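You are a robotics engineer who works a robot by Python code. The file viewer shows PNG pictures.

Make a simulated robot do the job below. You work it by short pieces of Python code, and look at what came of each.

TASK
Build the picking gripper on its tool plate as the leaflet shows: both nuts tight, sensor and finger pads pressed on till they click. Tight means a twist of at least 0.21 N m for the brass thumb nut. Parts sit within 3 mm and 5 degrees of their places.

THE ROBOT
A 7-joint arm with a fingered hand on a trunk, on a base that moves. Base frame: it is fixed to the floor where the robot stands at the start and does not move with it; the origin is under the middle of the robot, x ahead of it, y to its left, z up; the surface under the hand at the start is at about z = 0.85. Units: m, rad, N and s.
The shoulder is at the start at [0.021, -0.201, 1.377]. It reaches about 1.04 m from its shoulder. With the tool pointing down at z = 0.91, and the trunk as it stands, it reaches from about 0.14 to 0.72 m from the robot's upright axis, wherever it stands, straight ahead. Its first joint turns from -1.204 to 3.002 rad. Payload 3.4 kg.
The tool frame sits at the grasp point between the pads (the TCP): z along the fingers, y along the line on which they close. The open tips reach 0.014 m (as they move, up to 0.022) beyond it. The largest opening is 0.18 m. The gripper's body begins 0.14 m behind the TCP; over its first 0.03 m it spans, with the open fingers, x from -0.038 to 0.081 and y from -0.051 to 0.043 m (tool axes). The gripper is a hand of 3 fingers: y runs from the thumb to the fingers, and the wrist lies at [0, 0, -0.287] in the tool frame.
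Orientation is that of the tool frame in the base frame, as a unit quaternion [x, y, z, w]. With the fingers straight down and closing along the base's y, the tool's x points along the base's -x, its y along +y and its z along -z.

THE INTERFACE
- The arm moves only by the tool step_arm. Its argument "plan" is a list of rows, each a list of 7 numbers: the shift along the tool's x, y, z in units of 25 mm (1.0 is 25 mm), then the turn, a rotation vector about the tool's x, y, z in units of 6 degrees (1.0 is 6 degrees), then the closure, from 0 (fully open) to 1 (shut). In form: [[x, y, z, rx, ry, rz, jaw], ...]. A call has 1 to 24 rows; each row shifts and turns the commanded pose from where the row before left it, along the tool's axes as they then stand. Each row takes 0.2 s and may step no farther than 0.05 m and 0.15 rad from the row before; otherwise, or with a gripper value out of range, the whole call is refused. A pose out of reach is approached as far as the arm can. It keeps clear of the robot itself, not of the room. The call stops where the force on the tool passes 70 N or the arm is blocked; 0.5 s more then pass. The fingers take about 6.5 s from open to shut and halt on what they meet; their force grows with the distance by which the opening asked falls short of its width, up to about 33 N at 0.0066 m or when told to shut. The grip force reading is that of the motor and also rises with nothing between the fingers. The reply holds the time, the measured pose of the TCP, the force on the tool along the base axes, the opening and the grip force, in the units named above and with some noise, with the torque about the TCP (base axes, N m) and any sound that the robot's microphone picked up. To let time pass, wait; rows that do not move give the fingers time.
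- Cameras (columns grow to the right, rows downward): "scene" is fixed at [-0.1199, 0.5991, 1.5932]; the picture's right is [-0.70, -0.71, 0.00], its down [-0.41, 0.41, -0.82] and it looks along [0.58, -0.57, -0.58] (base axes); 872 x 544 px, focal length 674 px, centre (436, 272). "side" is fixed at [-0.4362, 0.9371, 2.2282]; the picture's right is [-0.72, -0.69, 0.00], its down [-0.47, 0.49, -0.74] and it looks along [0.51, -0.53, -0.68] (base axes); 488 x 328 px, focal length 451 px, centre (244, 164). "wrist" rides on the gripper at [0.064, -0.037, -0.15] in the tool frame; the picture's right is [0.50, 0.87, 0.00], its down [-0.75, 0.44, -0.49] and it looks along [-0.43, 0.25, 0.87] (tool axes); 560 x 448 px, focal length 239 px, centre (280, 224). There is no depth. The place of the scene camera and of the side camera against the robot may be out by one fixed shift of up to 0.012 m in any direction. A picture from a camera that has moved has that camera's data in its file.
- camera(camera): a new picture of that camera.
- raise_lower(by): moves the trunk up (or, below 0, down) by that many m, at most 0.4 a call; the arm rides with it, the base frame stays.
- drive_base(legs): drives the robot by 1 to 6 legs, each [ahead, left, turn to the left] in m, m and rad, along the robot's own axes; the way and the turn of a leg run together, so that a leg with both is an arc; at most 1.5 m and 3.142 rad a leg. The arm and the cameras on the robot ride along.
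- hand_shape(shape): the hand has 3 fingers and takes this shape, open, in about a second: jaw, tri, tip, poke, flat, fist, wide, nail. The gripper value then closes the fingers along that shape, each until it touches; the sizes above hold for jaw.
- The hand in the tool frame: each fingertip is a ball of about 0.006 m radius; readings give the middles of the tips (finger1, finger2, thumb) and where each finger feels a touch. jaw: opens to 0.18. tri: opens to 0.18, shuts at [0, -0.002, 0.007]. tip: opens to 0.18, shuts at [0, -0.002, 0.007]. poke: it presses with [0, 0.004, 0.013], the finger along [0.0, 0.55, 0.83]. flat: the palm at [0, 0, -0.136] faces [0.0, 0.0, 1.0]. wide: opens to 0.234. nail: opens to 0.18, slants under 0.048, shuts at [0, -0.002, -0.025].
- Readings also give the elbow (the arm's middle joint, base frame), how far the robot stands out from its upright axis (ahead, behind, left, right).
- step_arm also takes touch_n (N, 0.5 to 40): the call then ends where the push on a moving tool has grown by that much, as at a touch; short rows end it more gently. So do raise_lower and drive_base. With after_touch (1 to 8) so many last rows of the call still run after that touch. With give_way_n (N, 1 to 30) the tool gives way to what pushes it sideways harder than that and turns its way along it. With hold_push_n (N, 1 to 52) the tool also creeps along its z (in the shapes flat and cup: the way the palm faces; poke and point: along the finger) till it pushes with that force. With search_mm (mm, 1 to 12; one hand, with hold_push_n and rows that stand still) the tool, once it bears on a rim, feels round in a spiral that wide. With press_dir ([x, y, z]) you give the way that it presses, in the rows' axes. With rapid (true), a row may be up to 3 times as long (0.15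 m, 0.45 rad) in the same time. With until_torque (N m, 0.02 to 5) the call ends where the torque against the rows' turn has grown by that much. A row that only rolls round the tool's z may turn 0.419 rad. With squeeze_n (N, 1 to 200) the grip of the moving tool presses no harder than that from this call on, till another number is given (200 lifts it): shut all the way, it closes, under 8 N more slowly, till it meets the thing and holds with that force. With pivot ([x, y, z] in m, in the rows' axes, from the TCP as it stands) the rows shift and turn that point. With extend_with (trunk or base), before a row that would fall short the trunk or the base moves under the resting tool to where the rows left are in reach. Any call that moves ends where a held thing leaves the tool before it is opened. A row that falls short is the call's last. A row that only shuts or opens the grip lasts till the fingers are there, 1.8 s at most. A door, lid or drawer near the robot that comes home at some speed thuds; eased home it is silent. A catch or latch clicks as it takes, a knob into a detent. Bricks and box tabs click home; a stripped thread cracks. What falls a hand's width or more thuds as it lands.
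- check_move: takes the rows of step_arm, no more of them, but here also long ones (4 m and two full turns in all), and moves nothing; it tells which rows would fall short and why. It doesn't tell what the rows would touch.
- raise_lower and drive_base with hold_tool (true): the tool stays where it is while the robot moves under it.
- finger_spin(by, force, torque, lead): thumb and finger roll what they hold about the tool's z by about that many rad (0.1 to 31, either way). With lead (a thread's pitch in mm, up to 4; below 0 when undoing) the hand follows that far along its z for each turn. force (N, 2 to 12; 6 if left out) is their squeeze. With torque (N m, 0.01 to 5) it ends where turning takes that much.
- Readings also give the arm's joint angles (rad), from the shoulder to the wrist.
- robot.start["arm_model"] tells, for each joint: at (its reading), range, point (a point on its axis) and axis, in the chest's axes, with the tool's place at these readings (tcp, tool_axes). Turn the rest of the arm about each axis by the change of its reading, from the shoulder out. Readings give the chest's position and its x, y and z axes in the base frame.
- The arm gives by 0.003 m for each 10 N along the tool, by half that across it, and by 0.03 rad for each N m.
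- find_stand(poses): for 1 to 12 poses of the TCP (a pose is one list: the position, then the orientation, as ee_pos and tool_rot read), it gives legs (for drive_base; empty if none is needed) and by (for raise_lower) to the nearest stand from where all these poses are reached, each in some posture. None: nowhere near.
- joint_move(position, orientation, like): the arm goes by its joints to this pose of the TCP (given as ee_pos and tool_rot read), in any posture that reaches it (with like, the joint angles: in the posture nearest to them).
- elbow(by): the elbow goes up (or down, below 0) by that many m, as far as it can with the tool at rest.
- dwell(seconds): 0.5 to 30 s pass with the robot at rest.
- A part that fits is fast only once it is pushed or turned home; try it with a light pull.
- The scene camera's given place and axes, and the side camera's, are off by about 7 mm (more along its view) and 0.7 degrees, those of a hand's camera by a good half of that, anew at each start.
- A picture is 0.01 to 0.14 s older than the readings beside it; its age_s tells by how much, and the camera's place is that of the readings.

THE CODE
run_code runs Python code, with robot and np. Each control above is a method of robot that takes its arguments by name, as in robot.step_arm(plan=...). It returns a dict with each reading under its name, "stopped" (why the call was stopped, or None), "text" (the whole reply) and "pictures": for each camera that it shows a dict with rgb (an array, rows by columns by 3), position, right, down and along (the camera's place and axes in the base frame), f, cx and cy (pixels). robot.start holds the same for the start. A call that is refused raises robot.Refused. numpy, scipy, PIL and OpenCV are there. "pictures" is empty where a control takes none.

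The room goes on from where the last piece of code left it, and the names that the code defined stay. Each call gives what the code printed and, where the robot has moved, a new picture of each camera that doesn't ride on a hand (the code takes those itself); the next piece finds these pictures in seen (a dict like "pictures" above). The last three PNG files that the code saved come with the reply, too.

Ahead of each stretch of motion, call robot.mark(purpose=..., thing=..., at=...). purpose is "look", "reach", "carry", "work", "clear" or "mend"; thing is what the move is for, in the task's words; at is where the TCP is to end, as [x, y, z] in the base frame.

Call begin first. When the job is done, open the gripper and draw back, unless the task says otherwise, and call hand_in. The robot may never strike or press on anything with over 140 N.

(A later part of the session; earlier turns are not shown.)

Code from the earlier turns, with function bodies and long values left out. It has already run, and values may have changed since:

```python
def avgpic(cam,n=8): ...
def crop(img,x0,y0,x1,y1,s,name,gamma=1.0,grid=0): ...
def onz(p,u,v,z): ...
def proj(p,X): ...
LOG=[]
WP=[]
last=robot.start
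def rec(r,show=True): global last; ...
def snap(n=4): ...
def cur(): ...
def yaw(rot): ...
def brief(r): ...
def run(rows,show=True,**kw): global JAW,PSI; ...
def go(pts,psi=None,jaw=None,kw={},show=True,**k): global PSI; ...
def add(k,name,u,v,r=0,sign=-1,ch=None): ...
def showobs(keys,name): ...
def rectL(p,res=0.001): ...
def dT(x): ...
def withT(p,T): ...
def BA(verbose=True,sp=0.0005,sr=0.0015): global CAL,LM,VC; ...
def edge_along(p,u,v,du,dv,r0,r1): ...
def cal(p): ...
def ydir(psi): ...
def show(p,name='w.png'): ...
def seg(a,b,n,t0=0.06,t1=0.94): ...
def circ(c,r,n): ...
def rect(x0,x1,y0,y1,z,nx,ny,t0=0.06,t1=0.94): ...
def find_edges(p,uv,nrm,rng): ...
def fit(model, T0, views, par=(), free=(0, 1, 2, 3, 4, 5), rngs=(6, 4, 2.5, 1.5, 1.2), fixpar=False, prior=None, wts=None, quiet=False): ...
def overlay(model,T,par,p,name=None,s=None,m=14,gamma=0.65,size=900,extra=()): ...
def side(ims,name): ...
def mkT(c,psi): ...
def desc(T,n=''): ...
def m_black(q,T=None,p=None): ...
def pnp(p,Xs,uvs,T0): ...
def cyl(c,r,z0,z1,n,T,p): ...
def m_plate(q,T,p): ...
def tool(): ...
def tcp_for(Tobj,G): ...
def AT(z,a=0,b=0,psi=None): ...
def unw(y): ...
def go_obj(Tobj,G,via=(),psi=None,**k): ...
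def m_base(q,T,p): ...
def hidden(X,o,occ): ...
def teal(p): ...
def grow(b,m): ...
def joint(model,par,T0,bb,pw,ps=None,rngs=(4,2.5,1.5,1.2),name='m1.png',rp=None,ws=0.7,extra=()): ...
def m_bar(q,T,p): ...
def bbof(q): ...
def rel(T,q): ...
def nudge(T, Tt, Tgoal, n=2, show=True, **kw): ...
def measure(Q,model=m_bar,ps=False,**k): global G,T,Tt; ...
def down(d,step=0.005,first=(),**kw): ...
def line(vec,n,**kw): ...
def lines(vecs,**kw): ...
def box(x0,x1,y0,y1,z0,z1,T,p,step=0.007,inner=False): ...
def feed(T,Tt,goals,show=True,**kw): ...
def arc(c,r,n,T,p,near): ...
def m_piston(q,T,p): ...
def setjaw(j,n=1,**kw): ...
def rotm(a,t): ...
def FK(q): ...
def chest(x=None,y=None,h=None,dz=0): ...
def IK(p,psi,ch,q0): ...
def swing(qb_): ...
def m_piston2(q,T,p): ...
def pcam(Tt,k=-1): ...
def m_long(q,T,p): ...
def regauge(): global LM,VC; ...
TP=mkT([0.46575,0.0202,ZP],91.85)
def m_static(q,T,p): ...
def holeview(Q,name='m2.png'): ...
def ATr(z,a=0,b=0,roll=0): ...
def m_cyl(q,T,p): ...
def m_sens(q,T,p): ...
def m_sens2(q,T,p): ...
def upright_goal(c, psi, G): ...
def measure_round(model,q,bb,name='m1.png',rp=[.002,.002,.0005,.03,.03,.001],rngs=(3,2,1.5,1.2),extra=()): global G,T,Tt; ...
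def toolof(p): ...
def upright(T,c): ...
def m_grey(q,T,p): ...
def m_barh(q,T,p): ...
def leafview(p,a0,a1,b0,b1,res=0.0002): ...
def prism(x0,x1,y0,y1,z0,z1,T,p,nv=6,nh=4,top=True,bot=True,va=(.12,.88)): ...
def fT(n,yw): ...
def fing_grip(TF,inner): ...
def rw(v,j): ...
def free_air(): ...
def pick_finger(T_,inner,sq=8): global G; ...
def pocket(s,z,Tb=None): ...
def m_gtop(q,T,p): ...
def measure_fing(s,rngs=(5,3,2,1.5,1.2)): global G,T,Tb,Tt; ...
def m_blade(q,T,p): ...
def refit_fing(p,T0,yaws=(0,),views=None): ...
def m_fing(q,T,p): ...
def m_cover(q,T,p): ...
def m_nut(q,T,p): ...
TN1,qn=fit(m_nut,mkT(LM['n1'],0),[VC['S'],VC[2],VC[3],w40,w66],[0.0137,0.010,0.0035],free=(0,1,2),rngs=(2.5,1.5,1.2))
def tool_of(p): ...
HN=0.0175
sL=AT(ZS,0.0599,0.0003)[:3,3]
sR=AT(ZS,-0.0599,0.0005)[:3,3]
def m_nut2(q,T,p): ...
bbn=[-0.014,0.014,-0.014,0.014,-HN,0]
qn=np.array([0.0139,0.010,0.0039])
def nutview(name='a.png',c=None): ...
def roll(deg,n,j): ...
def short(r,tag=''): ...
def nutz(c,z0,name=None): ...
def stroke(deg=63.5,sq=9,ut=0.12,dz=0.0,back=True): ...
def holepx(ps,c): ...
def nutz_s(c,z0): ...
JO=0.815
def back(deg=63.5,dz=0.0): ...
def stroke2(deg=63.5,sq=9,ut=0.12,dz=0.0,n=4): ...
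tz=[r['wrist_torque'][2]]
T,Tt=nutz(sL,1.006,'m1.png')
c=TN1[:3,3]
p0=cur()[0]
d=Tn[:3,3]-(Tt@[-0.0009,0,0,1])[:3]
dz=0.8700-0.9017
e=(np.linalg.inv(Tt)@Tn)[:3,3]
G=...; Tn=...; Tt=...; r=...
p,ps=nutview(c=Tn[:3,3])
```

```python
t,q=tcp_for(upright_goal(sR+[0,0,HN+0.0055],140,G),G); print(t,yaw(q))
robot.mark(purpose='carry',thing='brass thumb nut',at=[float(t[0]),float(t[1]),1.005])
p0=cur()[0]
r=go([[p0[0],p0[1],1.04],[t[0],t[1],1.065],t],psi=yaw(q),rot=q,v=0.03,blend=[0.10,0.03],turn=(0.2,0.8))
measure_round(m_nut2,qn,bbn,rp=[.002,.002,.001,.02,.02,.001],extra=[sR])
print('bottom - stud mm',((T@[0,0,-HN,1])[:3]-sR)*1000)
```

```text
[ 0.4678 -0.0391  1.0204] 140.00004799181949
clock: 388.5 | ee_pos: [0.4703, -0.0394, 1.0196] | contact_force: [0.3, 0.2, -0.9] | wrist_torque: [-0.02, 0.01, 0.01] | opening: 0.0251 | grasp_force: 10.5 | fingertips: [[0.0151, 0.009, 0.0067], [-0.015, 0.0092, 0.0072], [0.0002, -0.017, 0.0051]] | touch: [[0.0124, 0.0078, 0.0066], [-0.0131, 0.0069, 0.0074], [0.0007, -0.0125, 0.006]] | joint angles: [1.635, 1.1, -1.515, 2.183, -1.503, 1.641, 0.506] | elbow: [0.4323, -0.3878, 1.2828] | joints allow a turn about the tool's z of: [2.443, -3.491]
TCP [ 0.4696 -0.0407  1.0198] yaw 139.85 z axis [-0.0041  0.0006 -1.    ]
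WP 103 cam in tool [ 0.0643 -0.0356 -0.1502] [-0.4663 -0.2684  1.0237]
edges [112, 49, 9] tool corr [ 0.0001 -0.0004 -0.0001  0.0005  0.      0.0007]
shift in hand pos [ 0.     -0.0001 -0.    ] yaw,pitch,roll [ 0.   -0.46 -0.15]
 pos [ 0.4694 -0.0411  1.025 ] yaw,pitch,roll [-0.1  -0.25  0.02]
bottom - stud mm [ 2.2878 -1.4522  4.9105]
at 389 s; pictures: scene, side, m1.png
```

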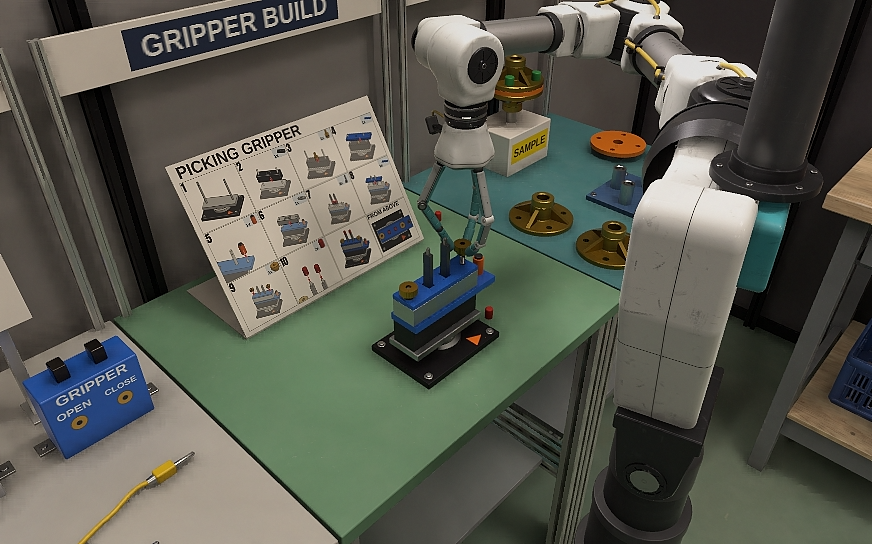

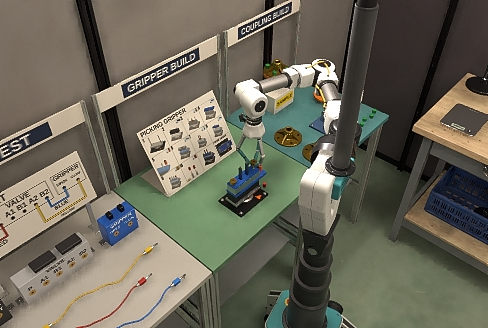

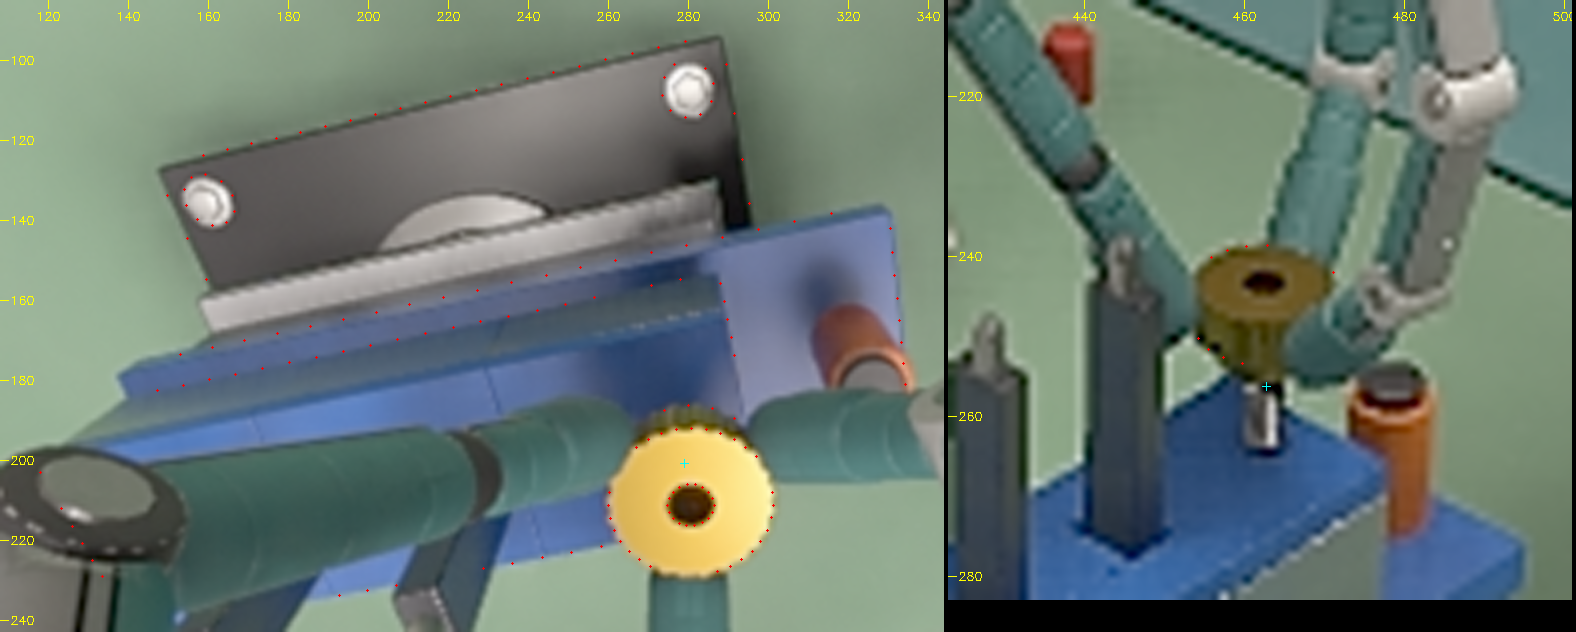

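```python
e=(T@[0,0,-HN,1])[:3]-sR-[0.0002,0,0]
r=lines([[-e[0],-e[1],-0.001],[0,0,-0.001]]+[[0,0,-0.0013]]*7+[[0,0,-0.0008]]*5,touch_n=4)
measure_round(m_nut2,qn,bbn,rp=[.002,.002,.001,.02,.02,.001],extra=[sR])
print('bottom - stud mm',((T@[0,0,-HN,1])[:3]-sR)*1000)
```

```text
clock: 390.5 | ee_pos: [0.4678, -0.0375, 1.0142] | contact_force: [0.1, -2.6, 0.4] | wrist_torque: [-0.04, -0.01, -0.01] | opening: 0.0241 | grasp_force: 9.9 | fingertips: [[0.0158, 0.0088, 0.0074], [-0.015, 0.0092, 0.0072], [0.0007, -0.0167, 0.0066]] | touch: [[0.0119, 0.0077, 0.0069], [-0.012, 0.0066, 0.0073], [0.001, -0.0123, 0.0071]] | joint angles: [1.623, 1.093, -1.517, 2.189, -1.513, 1.634, 0.518] | elbow: [0.4341, -0.3857, 1.282] | joints allow a turn about the tool's z of: [2.443, -3.491] | stopped in row 7: the force on the tool changed by as much as was asked; the commanded pose now lies on the row's line, as far along as the tool got
WP 104 cam in tool [ 0.0641 -0.0369 -0.151 ] [-0.4699 -0.2693  1.0237]
edges [108, 47, 8] tool corr [0.0003 0.0001 0.0007 0.0012 0.0012 0.0011]
shift in hand pos [ 0.0003  0.0002 -0.0003] yaw,pitch,roll [ 0.   -0.18 -0.61]
 pos [ 0.4672 -0.0386  1.0197] yaw,pitch,roll [-0.11 -0.42 -0.67]
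bottom - stud mm [ 0.1305  0.8932 -0.424 ]
at 390 s; pictures: scene, side, m1.png
```

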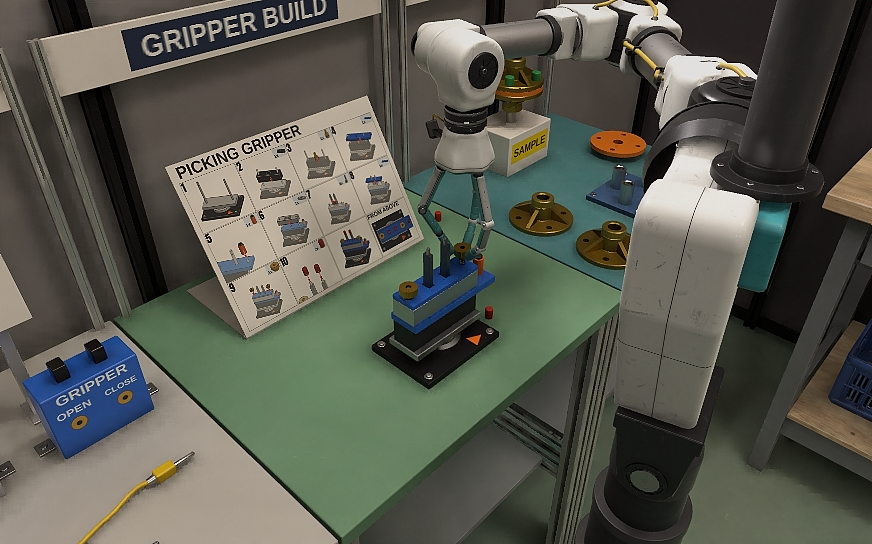

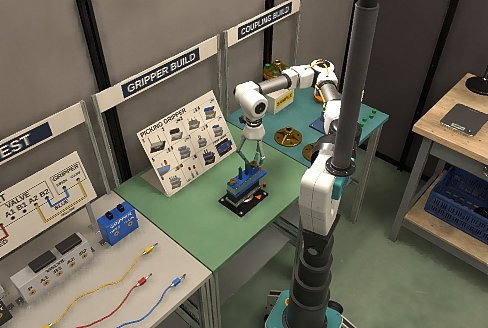

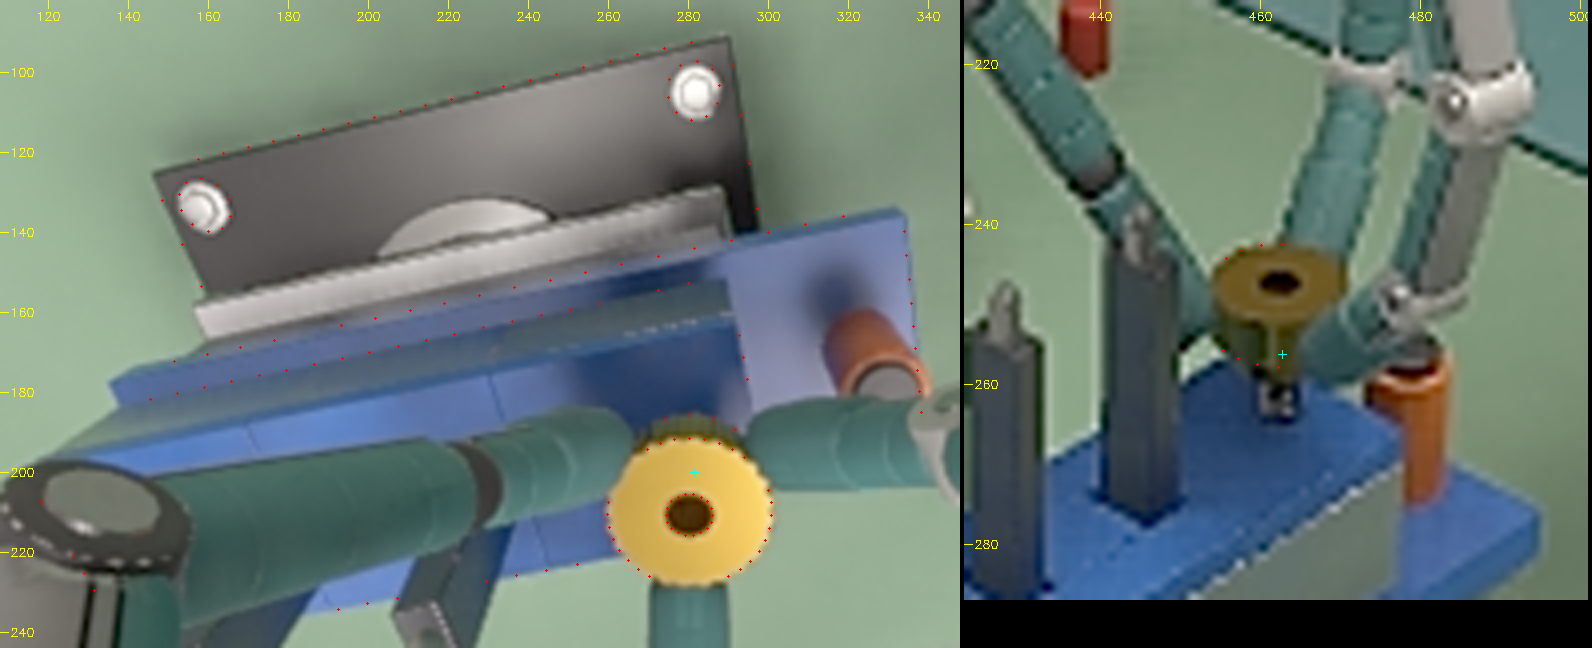

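```python
r=lines([[0,-0.0009,-0.0003]]+[[0,0,-0.0012]]*6+[[0,0,-0.0007]]*4,touch_n=4.5)
measure_round(m_nut2,qn,bbn,rp=[.002,.002,.001,.01,.01,.001],extra=[sR])
print('bottom - stud mm',((T@[0,0,-HN,1])[:3]-sR)*1000)
```

```text
clock: 392.9 | ee_pos: [0.4675, -0.039, 1.0061] | contact_force: [0.2, -3.0, 2.0] | wrist_torque: [-0.03, -0.03, 0.02] | opening: 0.0243 | grasp_force: 9.5 | fingertips: [[0.0158, 0.0088, 0.0074], [-0.015, 0.0092, 0.0072], [0.0, -0.0161, 0.0075]] | touch: [[0.013, 0.008, 0.0068], [-0.0125, 0.0079, 0.0074], [0.0008, -0.0126, 0.0075]] | joint angles: [1.607, 1.094, -1.524, 2.192, -1.532, 1.621, 0.517] | elbow: [0.4318, -0.3851, 1.2794] | joints allow a turn about the tool's z of: [2.443, -3.491]
WP 105 cam in tool [ 0.0631 -0.0371 -0.1507] [-0.4676 -0.2677  1.022 ]
edges [109, 51, 7] tool corr [ 0.0009 -0.0003  0.0004  0.0009  0.0001  0.0028]
shift in hand pos [ 0.0004 -0.0009  0.0005] yaw,pitch,roll [0.   0.09 0.07]
 pos [ 0.4677 -0.0404  1.0118] yaw,pitch,roll [-0.1  -0.41 -0.58]
bottom - stud mm [ 0.6712 -0.8962 -8.2722]
at 393 s; pictures: scene, side, m1.png
```

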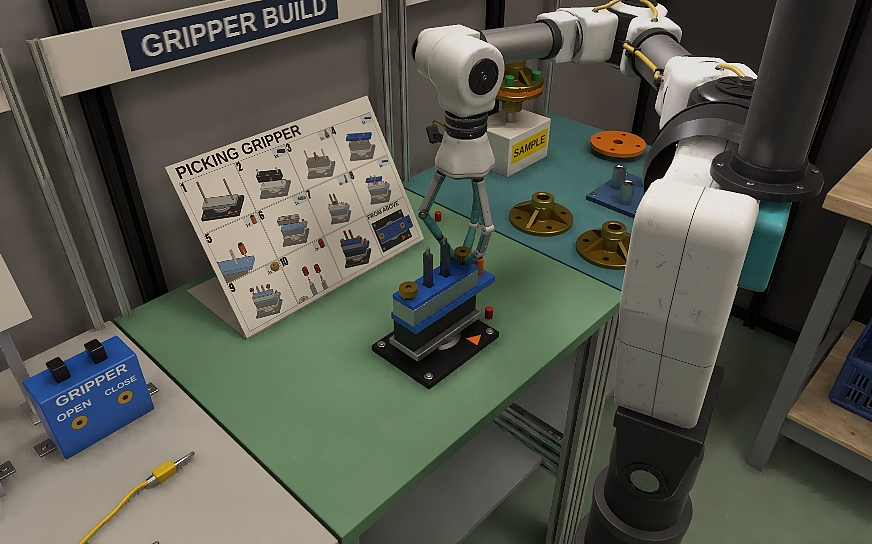

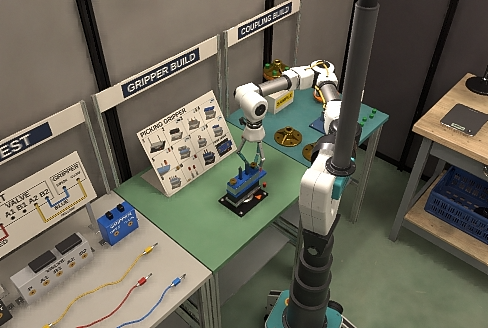

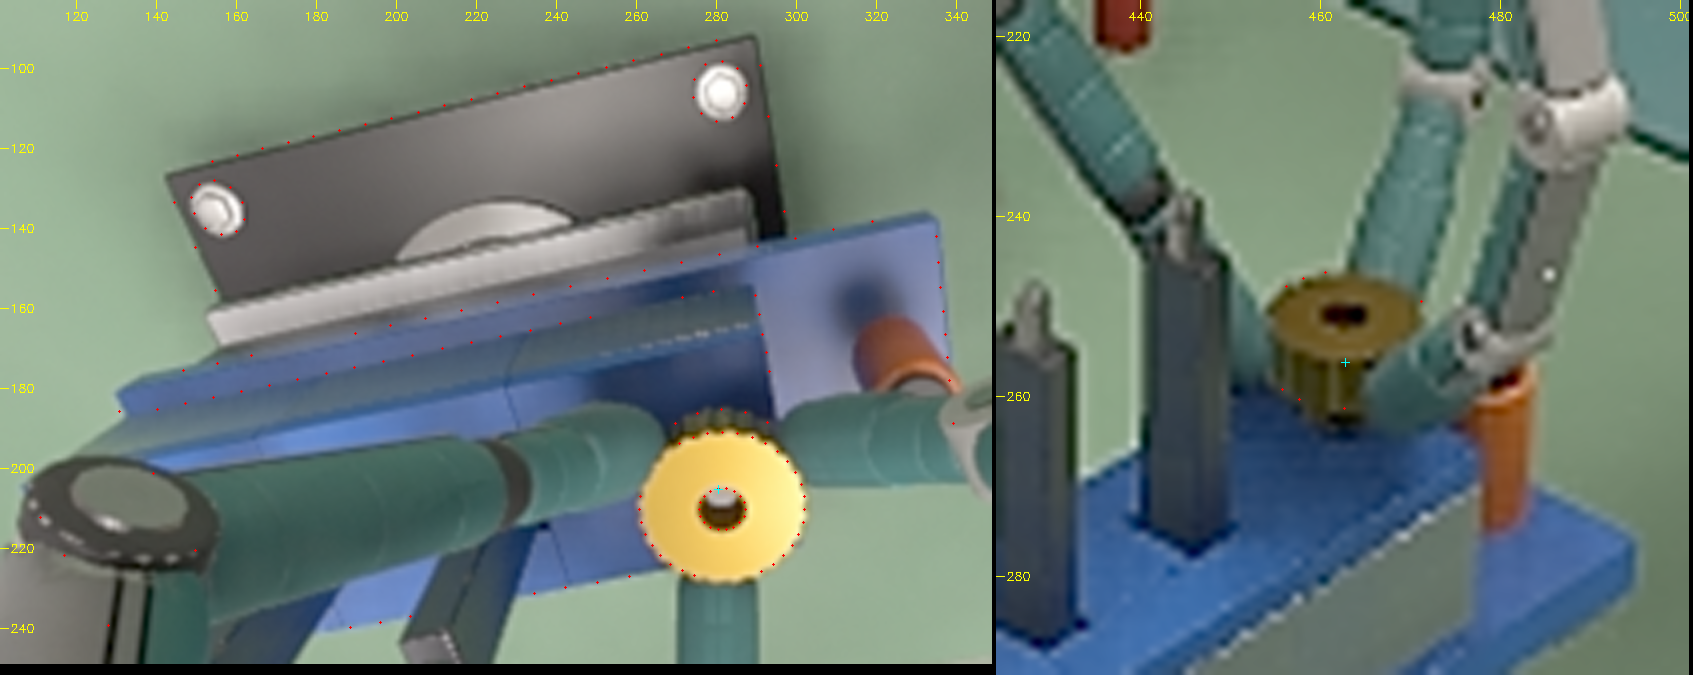

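```python
robot.mark(purpose='work',thing='brass thumb nut',at=[float(sR[0]),float(sR[1]),1.001])
q=cur()[1]
r=run([[*map(float,q.inv().apply([0.0001,-0.0007,-0.0001])/0.025),0,0,5/6,1.0]]+roll(44,5,1.0),False,until_torque=0.12); short(r,'turn')
if not r['stopped']:
    r=back(dz=0); short(r,'back'); PSI=154.3
    T,Tt=nutz(sR,1.0112); print('scene z %.4f'%nutz_s(sR,T[2,3]))
    NS=0
    for i in range(6):
        if not free_air(): break
        r=stroke2(dz=0.00012); NS+=1
        if r['stopped']: break
        print('scene z %.4f'%nutz_s(sR,T[2,3]),end=' '); T,Tt=nutz(sR,T[2,3])
p,ps=nutview(c=sR); print(last['joint angles'],last['elbow']); crop(p['rgb'],160,150,360,300,5,'b.png',0.8,20)
```

```text
turn t 394.7 yaw 91.5 [ 0.4677 -0.0383  1.0059] F [1.4, -1.5, 4.5] Tz 0.02 op 0.0244 gf 10.1 touch  []
back t 397.9 yaw 154.6 [ 0.4674 -0.0378  1.0042] F [0.2, -0.1, 0.5] Tz -0.03 op 0.0326 gf 0.1   []
nut top [ 0.4678 -0.0402  1.0119] tool [ 0.4657 -0.0387  1.004 ]
scene z 1.0124
turn t 400.9 yaw 91.1 [ 0.4672 -0.0384  1.0045] F [1.2, -0.7, -0.7] Tz 0.04 op 0.0244 gf 6.3 touch  []
scene z 1.0121 nut top [ 0.4675 -0.0403  1.011 ] tool [ 0.4668 -0.039   1.0041]
turn t 406.6 yaw 91.5 [ 0.4671 -0.0371  1.0034] F [3.0, 0.3, -0.1] Tz 0.01 op 0.024 gf 8.9 touch  []
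scene z 1.0121 nut top [ 0.4676 -0.0401  1.0111] tool [ 0.4669 -0.04    1.0034]
turn t 411.3 yaw 91.4 [ 0.4677 -0.0377  1.0028] F [-0.1, -1.4, -0.2] Tz 0.03 op 0.023 gf 6.5 touch  []
scene z 1.0118 nut top [ 0.4676 -0.0404  1.011 ] tool [ 0.4672 -0.0393  1.0042]
turn t 416.3 yaw 91.0 [ 0.4688 -0.0388  1.0036] F [2.4, -0.7, -1.4] Tz 0.05 op 0.0241 gf 8.9 touch  []
scene z 1.0116 nut top [ 0.4676 -0.0401  1.0106] tool [ 0.4677 -0.0392  1.0035]
turn t 420.9 yaw 91.2 [ 0.4689 -0.0391  1.0033] F [1.3, -1.5, 0.7] Tz 0.03 op 0.0246 gf 9.4 touch  []
scene z 1.0113 nut top [ 0.4678 -0.0402  1.0108] tool [ 0.4678 -0.0391  1.0037]
turn t 425.4 yaw 90.9 [ 0.469  -0.0392  1.0033] F [2.2, -2.4, -0.1] Tz 0.04 op 0.0234 gf 9.3 touch  []
scene z 1.0112 nut top [ 0.4675 -0.04    1.0101] tool [ 0.4664 -0.0385  1.0033]
WP 106 cam in tool [ 0.0653 -0.0354 -0.1501] [-0.466  -0.2717  1.0241]
[1.583, 1.103, -1.508, 2.199, -1.546, 1.614, 0.257] [0.4318, -0.3898, 1.2756]
at 428 s; pictures: scene, side, a.png, b.png
```

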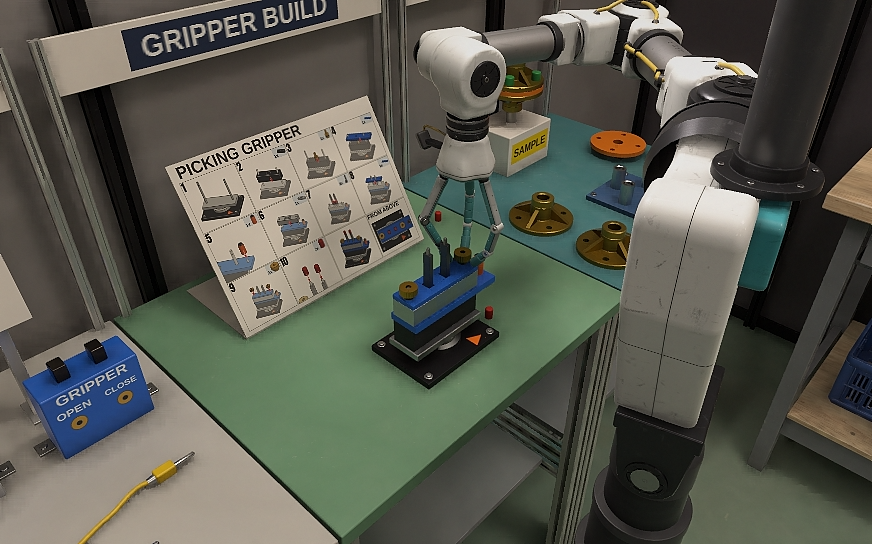

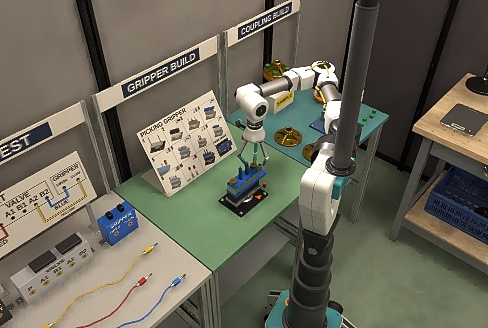

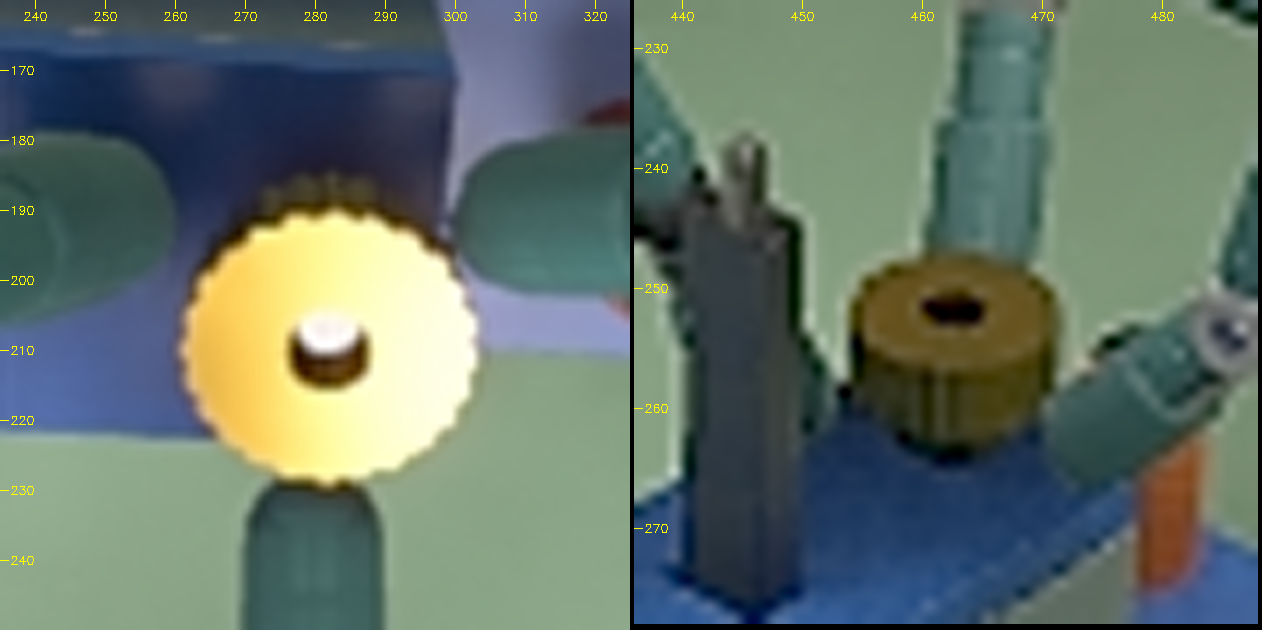

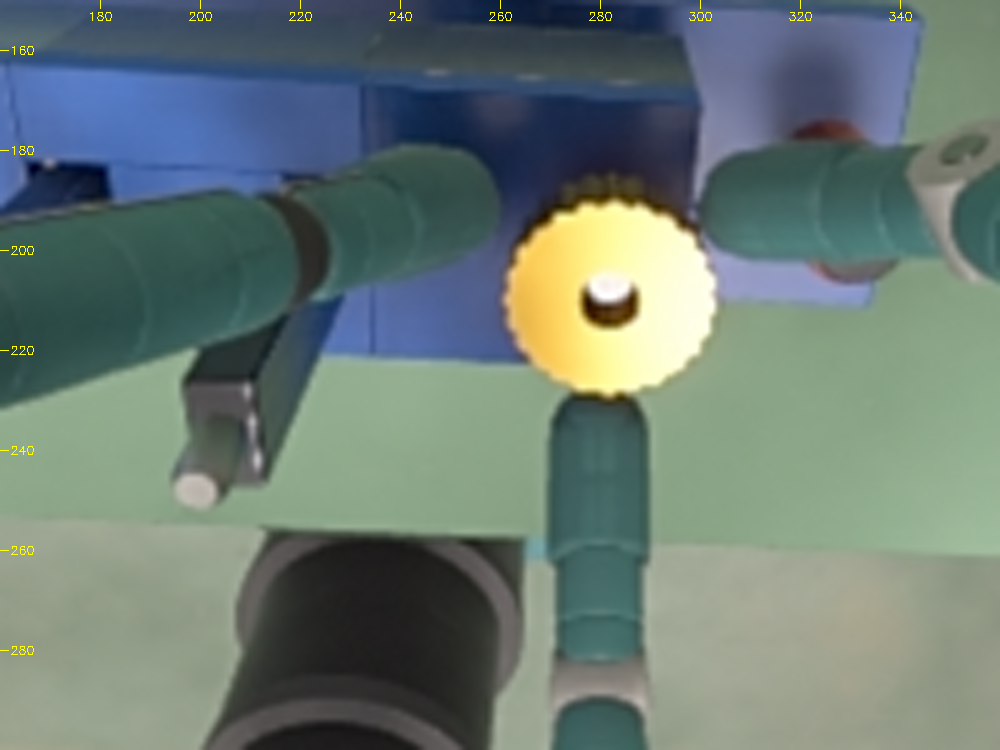

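```python
TRIM=np.array([0.0006,-0.0006,0])
def back(deg=63.5,dz=0.0):
    global TRIM
    w=np.array([8,22,22,11.5])/63.5*deg; s=cur()[1].inv().apply(TRIM+[0,0,-dz])/0.025; TRIM=np.zeros(3)
    r=run([[0,0,0,0,0,0,JO]]+[[*(map(float,s) if i==0 else (0,0,0)),0,0,float(-a/6),JO] for i,a in enumerate(w)],False)
    if not free_air(): short(r,'back')
    return r
for i in range(24):
    if not free_air(): break
    r=stroke2(dz=0.00011,n=4 if NS<21 else 5); NS+=1
    if r['stopped']: break
    if i%3==2: T,Tt=nutz(sR,T[2,3])
p,ps=nutview(c=sR); print(NS,last['joint angles'],last['elbow']); T,Tt=nutz(sR,T[2,3])
```

```text
turn t 430.2 yaw 91.3 [ 0.4689 -0.0381  1.0042] F [2.9, -0.5, -0.4] Tz 0.02 op 0.0234 gf 9.1 touch  []
turn t 434.9 yaw 91.1 [ 0.4687 -0.0373  1.0026] F [-0.2, 0.8, -0.4] Tz 0.02 op 0.0229 gf 6.2 touch  []
turn t 439.4 yaw 91.2 [ 0.4684 -0.0376  1.0026] F [2.1, -0.2, -1.0] Tz 0.04 op 0.0243 gf 9.0 touch  []
nut top [ 0.4676 -0.04    1.0097] tool [ 0.4676 -0.0396  1.0032]
turn t 444.6 yaw 91.1 [ 0.4674 -0.0387  1.003 ] F [0.4, -2.1, -0.8] Tz 0.04 op 0.024 gf 9.5 touch  []
turn t 450.3 yaw 91.1 [ 0.4688 -0.0385  1.0023] F [0.1, -2.2, 0.9] Tz 0.02 op 0.0258 gf 7.8 touch  []
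turn t 454.9 yaw 91.1 [ 0.4674 -0.039   1.0035] F [0.4, -2.4, -0.2] Tz -0.02 op 0.0241 gf 8.9 touch  []
nut top [ 0.4675 -0.0403  1.0092] tool [ 0.4679 -0.0396  1.0038]
turn t 459.6 yaw 91.1 [ 0.4687 -0.0393  1.0032] F [1.0, -1.6, 0.2] Tz -0.01 op 0.0238 gf 8.6 touch  []
turn t 464.2 yaw 91.1 [ 0.4681 -0.0388  1.0029] F [-0.8, -1.8, -0.2] Tz 0.02 op 0.0222 gf 9.0 touch  []
turn t 469.2 yaw 91.1 [ 0.4687 -0.0396  1.0017] F [2.0, -1.0, -0.4] Tz 0.03 op 0.0241 gf 7.4 touch  []
nut top [ 0.4675 -0.0402  1.0083] tool [ 0.4681 -0.04    1.0029]
turn t 473.9 yaw 91.3 [ 0.4692 -0.0393  1.0024] F [0.0, -0.9, 0.0] Tz 0.04 op 0.0231 gf 6.1 touch  []
turn t 478.4 yaw 91.2 [ 0.4685 -0.0387  1.0021] F [-1.3, -1.0, 0.3] Tz 0.02 op 0.0245 gf 6.4 touch  []
turn t 483.1 yaw 91.1 [ 0.469  -0.0388  1.0023] F [-0.4, 0.9, -0.1] Tz 0.03 op 0.0232 gf 6.4 touch  []
nut top [ 0.4674 -0.0401  1.0076] tool [ 0.468  -0.0403  1.0024]
turn t 488.3 yaw 91.1 [ 0.4677 -0.0387  1.0018] F [-0.3, -4.1, -0.2] Tz 0.04 op 0.0257 gf 7.2 touch  []
turn t 493.4 yaw 91.1 [ 0.4695 -0.0404  1.0024] F [-0.6, -0.6, -0.3] Tz 0.03 op 0.0243 gf 9.0 touch  []
turn t 497.9 yaw 91.4 [ 0.4685 -0.0384  1.0005] F [-0.6, -2.4, 0.1] Tz 0.05 op 0.023 gf 8.8 touch  []
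nut top [ 0.4676 -0.0402  1.0073] tool [ 0.4677 -0.0401  1.0022]
turn t 503.0 yaw 91.1 [ 0.4677 -0.0379  1.0019] F [0.7, -1.6, 0.6] Tz 0.0 op 0.0259 gf 6.8 touch  []
turn t 507.8 yaw 91.1 [ 0.4694 -0.0388  1.0012] F [2.5, -0.2, 0.1] Tz 0.01 op 0.0239 gf 8.5 touch  []
turn t 512.8 yaw 91.3 [ 0.469  -0.0392  1.0025] F [-0.1, -0.5, 1.2] Tz 0.08 op 0.0248 gf 9.1 touch  []
nut top [ 0.4675 -0.04    1.0064] tool [ 0.467  -0.04    1.0014]
turn t 517.4 yaw 110.0 [ 0.4689 -0.0416  1.0019] F [0.9, -1.8, 0.6] Tz 0.09 op 0.0233 gf 9.2 touch stopped in row 6: the torque grew by the amount asked; the commanded pose is now the measured one []
WP 107 cam in tool [ 0.0627 -0.0365 -0.1488] [-0.4687 -0.2689  1.0211]
25 [1.58, 1.107, -1.511, 2.194, -1.55, 1.614, 1.026] [0.4295, -0.389, 1.2753]
nut top [ 0.4677 -0.0405  1.0069] tool [ 0.4687 -0.0412  1.001 ]
at 517 s; pictures: scene, side, a.png
```

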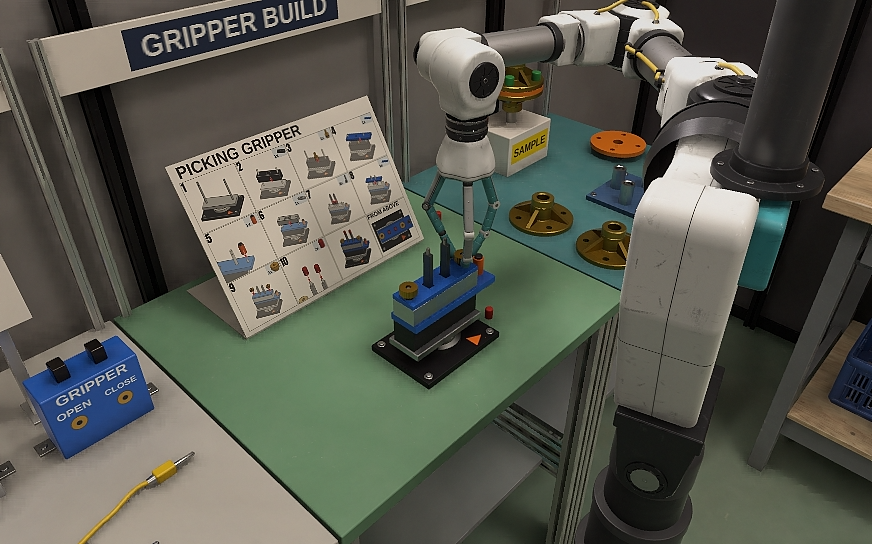

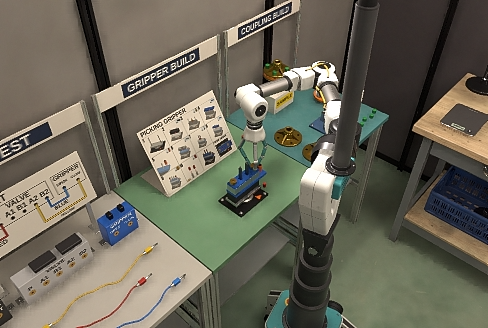

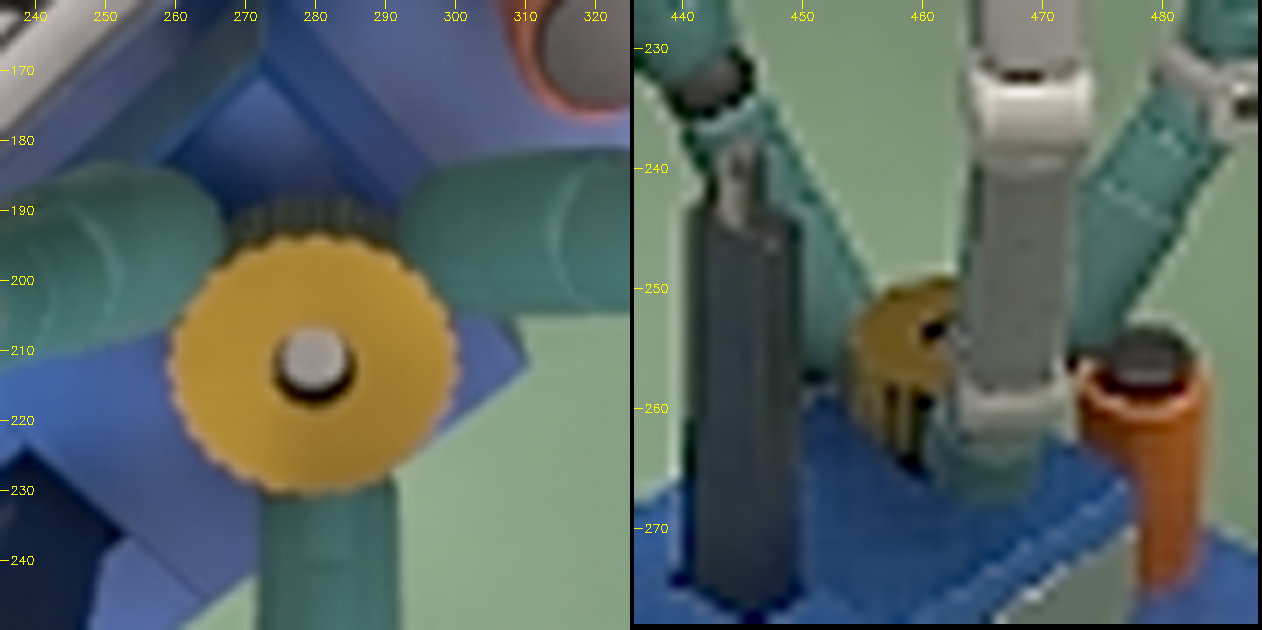

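```python
TRIM=np.array([-0.0004,0.0007,0])
r=back(41,0); short(r,'back')
r=setjaw(1.0,1,squeeze_n=20,show=False); short(r,'shut')
r=run([[0,0,0,0,0,a/6,1.0] for a in [3.5]*6+[2.1]*18],False,until_torque=0.33); short(r,'tight')
tz=[r['wrist_torque'][2]]
r=rec(robot.dwell(seconds=0.5),False); tz.append(r['wrist_torque'][2]); print(tz); brief(r)
```

```text
back t 519.9 yaw 151.5 [ 0.4674 -0.0383  1.0004] F [0.4, 0.1, 0.6] Tz -0.01 op 0.0328 gf 0.0   []
shut t 521.0 yaw 151.4 [ 0.4677 -0.0386  0.9999] F [-0.9, 0.2, 0.0] Tz 0.01 op 0.0235 gf 14.1 touch  []
tight t 524.9 yaw 125.0 [ 0.4684 -0.0376  0.9993] F [0.2, -0.4, -0.2] Tz 0.31 op 0.0237 gf 20.2 touch stopped in row 10: the torque grew by the amount asked; the commanded pose is now the measured one []
[0.31, 0.3]
clock: 525.4 | ee_pos: [0.4685, -0.0376, 0.9992] | contact_force: [-0.6, -2.4, -0.7] | mean force: [0.18, -1.8, -0.04] | wrist_torque: [-0.06, -0.01, 0.3] | opening: 0.0238 | grasp_force: 20.5 | fingertips: [[0.0161, 0.0096, 0.0073], [-0.0141, 0.0093, 0.0075], [0.0007, -0.0146, 0.0056]] | touch: [[0.0132, 0.0082, 0.0073], [-0.0118, 0.0073, 0.0073], [0.0003, -0.0118, 0.006]] | joint angles: [1.59, 1.098, -1.522, 2.192, -1.546, 1.611, 0.771] | elbow: [0.4331, -0.3879, 1.2758]
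at 525 s; pictures: scene, side
```

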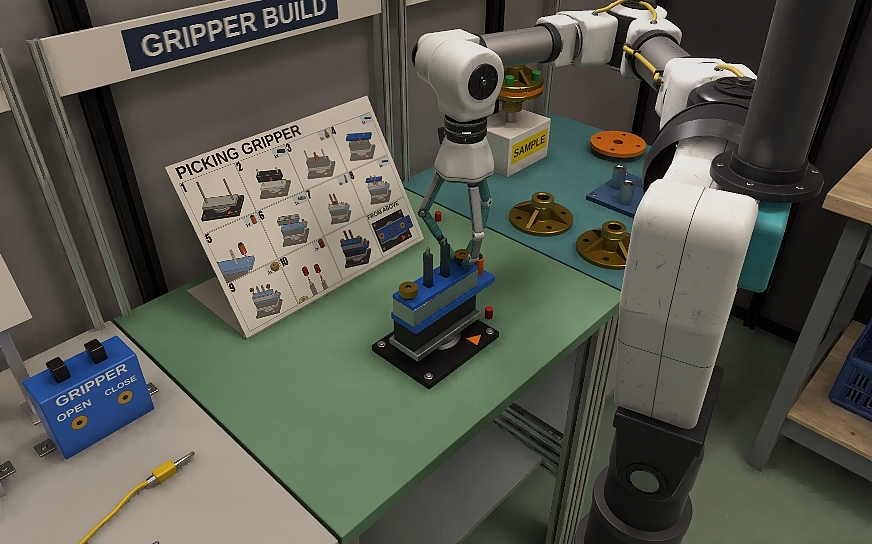

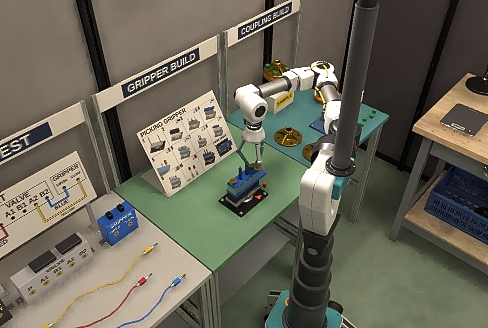

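```python
PSI=125
ps=cal(avgpic('scene',8))
c2=onz(ps,np.array([489.3,315.5]),0.8575); print(c2)
c1=onz(ps,np.array([438,219]),0.8575); print(c1)
def views_of(c,idx):
    out=[]
    for i in idx:
        p=VC[i] if i in VC else cal(WP[i]); d=np.array(c)-p['position']
        if d@p['along']<0.05: continue
        u,v=proj(p,np.array(c)+[0,0,0.01]).astype(int)
        if 14<u<546 and 14<v<434:
            a=p['rgb'][v-8:v+9,u-8:u+9].astype(float); red=((a[...,0]>1.8*a[...,1])&(a[...,0]>1.8*a[...,2])&(a[...,0]>50)&(a[...,1]<1.35*a[...,2]+8)).sum()
            if red>25: out.append((i,int(u),int(v),int(red),round(float(np.linalg.norm(d)),3)))
    return out
print(views_of(c2,range(len(WP)))); print(views_of(c1,range(len(WP))))
```

```text
Traceback (most recent call last):
  File "code134", line 3, in <module>
    c2=onz(ps,np.array([489.3,315.5]),0.8575); print(c2)
TypeError: onz() missing 1 required positional argument: 'z'
at 525 s; pictures: none, as the robot has not moved
```

```python
c2=onz(ps,489.3,316.5,0.8575); print(c2)
c1=onz(ps,438,219.5,0.8575); print(c1)
def views_of(c,idx):
    out=[]
    for i in idx:
        p=VC[i] if i in VC else cal(WP[i]); d=np.array(c)-p['position']
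        if d@p['along']<0.05: continue
        u,v=proj(p,np.array(c)+[0,0,0.01]).astype(int)
        if 14<u<546 and 14<v<434:
            a=p['rgb'][v-8:v+9,u-8:u+9].astype(float); red=((a[...,0]>1.8*a[...,1])&(a[...,0]>1.8*a[...,2])&(a[...,0]>50)&(a[...,1]<1.35*a[...,2]+8)).sum()
            if red>25: out.append((i,int(u),int(v),int(red),round(float(np.linalg.norm(d)),3)))
    return out
v2=views_of(c2,range(len(WP))); v1=views_of(c1,range(len(WP))); print(v2); print(v1)
gv=lambda i: VC[i] if i in VC else cal(WP[i])
for vv,nm in ((v2,'a.png'),(v1,'b.png')):
    vv=sorted(vv,key=lambda a:-a[3])[:6]; print(vv)
    if vv: side([crop(gv(i)['rgb'],u-14,v-14,u+14,v+14,9,None,0.7,10) for i,u,v,_,_ in vv],nm)
```

```text
[ 0.4514 -0.0952  0.8575]
[ 0.7444 -0.2604  0.8575]
[(1, 390, 203, 29, 0.619), (2, 410, 224, 50, 0.54), (3, 365, 199, 65, 0.422), (4, 393, 144, 106, 0.36), (5, 478, 155, 252, 0.235), (8, 370, 96, 117, 0.373), (9, 328, 51, 156, 0.335), (10, 332, 56, 145, 0.333), (11, 332, 57, 172, 0.317), (12, 337, 58, 179, 0.316), (13, 336, 57, 174, 0.316), (14, 339, 59, 173, 0.319), (15, 341, 50, 159, 0.315), (16, 341, 54, 197, 0.306), (17, 366, 44, 279, 0.227), (18, 328, 66, 118, 0.381), (19, 352, 57, 127, 0.391), (23, 353, 65, 204, 0.296), (24, 356, 67, 201, 0.292), (25, 369, 63, 253, 0.253), (26, 341, 70, 133, 0.349), (40, 358, 328, 105, 0.351), (43, 296, 163, 126, 0.281), (44, 296, 166, 137, 0.271), (49, 336, 59, 31, 0.324), (50, 338, 57, 40, 0.31), (52, 337, 56, 47, 0.302), (53, 347, 54, 53, 0.27), (54, 334, 60, 31, 0.334), (55, 144, 79, 192, 0.285), (56, 128, 85, 167, 0.264), (57, 128, 79, 214, 0.261), (58, 137, 82, 192, 0.272), (59, 119, 81, 209, 0.252), (60, 120, 81, 238, 0.252), (66, 247, 292, 97, 0.371), (67, 247, 317, 127, 0.346), (68, 244, 319, 143, 0.346), (80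, 339, 60, 39, 0.311), (81, 341, 58, 56, 0.296), (82, 343, 57, 57, 0.287), (83, 266, 297, 131, 0.277), (84, 263, 323, 176, 0.258), (85, 263, 323, 181, 0.258), (86, 264, 322, 144, 0.258), (99, 182, 330, 108, 0.336), (100, 169, 357, 154, 0.323), (101, 169, 357, 169, 0.323), (102, 169, 357, 157, 0.323), (103, 323, 160, 77, 0.327), (104, 326, 159, 82, 0.323), (105, 326, 161, 83, 0.314), (107, 325, 137, 50, 0.301)]
[(2, 247, 260, 37, 0.525), (55, 405, 246, 143, 0.355)]
[(17, 366, 44, 279, 0.227), (25, 369, 63, 253, 0.253), (5, 478, 155, 252, 0.235), (60, 120, 81, 238, 0.252), (57, 128, 79, 214, 0.261), (59, 119, 81, 209, 0.252)]
[(55, 405, 246, 143, 0.355), (2, 247, 260, 37, 0.525)]
at 525 s; pictures: a.png, b.png
```

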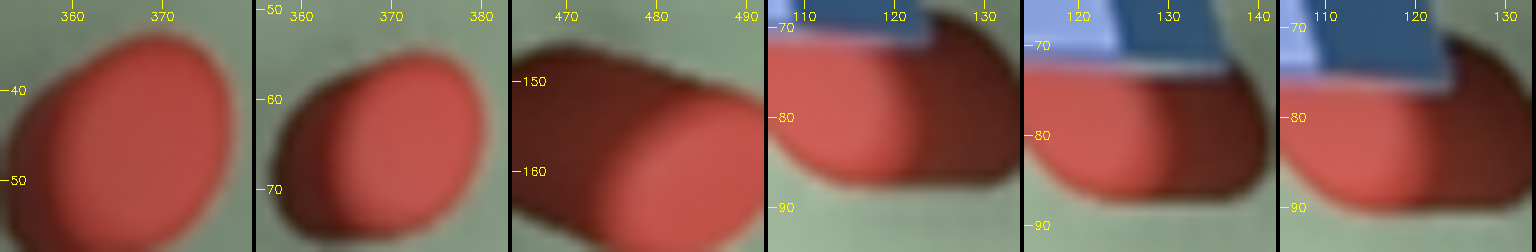

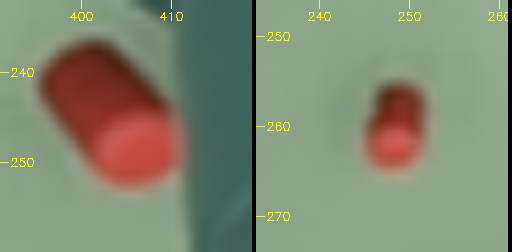

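```python
VV=[ps,gv(17),gv(5),gv(4),gv(9),gv(99),gv(100),gv(26)]
TP2,qp=fit(m_cyl,mkT(c2,0),VV,[0.0075,0.02],free=(0,1),rngs=(4,2.5,1.5,1.2)); desc(TP2)
V1=[ps,gv(55),gv(2)]
TP1,_=fit(m_cyl,mkT(c1,0),V1,qp,free=(0,1),fixpar=True,rngs=(4,2.5,1.5,1.2)); desc(TP1)
side([overlay(m_cyl,TP2,qp,p,size=300,m=5) for p in VV[:3]+VV[5:7]],'a.png'); side([overlay(m_cyl,TP1,qp,p,size=300,m=5) for p in V1],'b.png')
print('pad2 in plate frame',(np.linalg.inv(TP)@TP2)[:3,3])
```

```text
fit: n 235 med 0.22 par [0.0068 0.0168]
 pos [ 0.4511 -0.0931  0.8575] yaw,pitch,roll [0. 0. 0.]
fit: n 96 med 0.21 par 
 pos [ 0.7423 -0.2587  0.8575] yaw,pitch,roll [0. 0. 0.]
pad2 in plate frame [-0.1128  0.0183 -0.0404]
at 525 s; pictures: a.png, b.png
```

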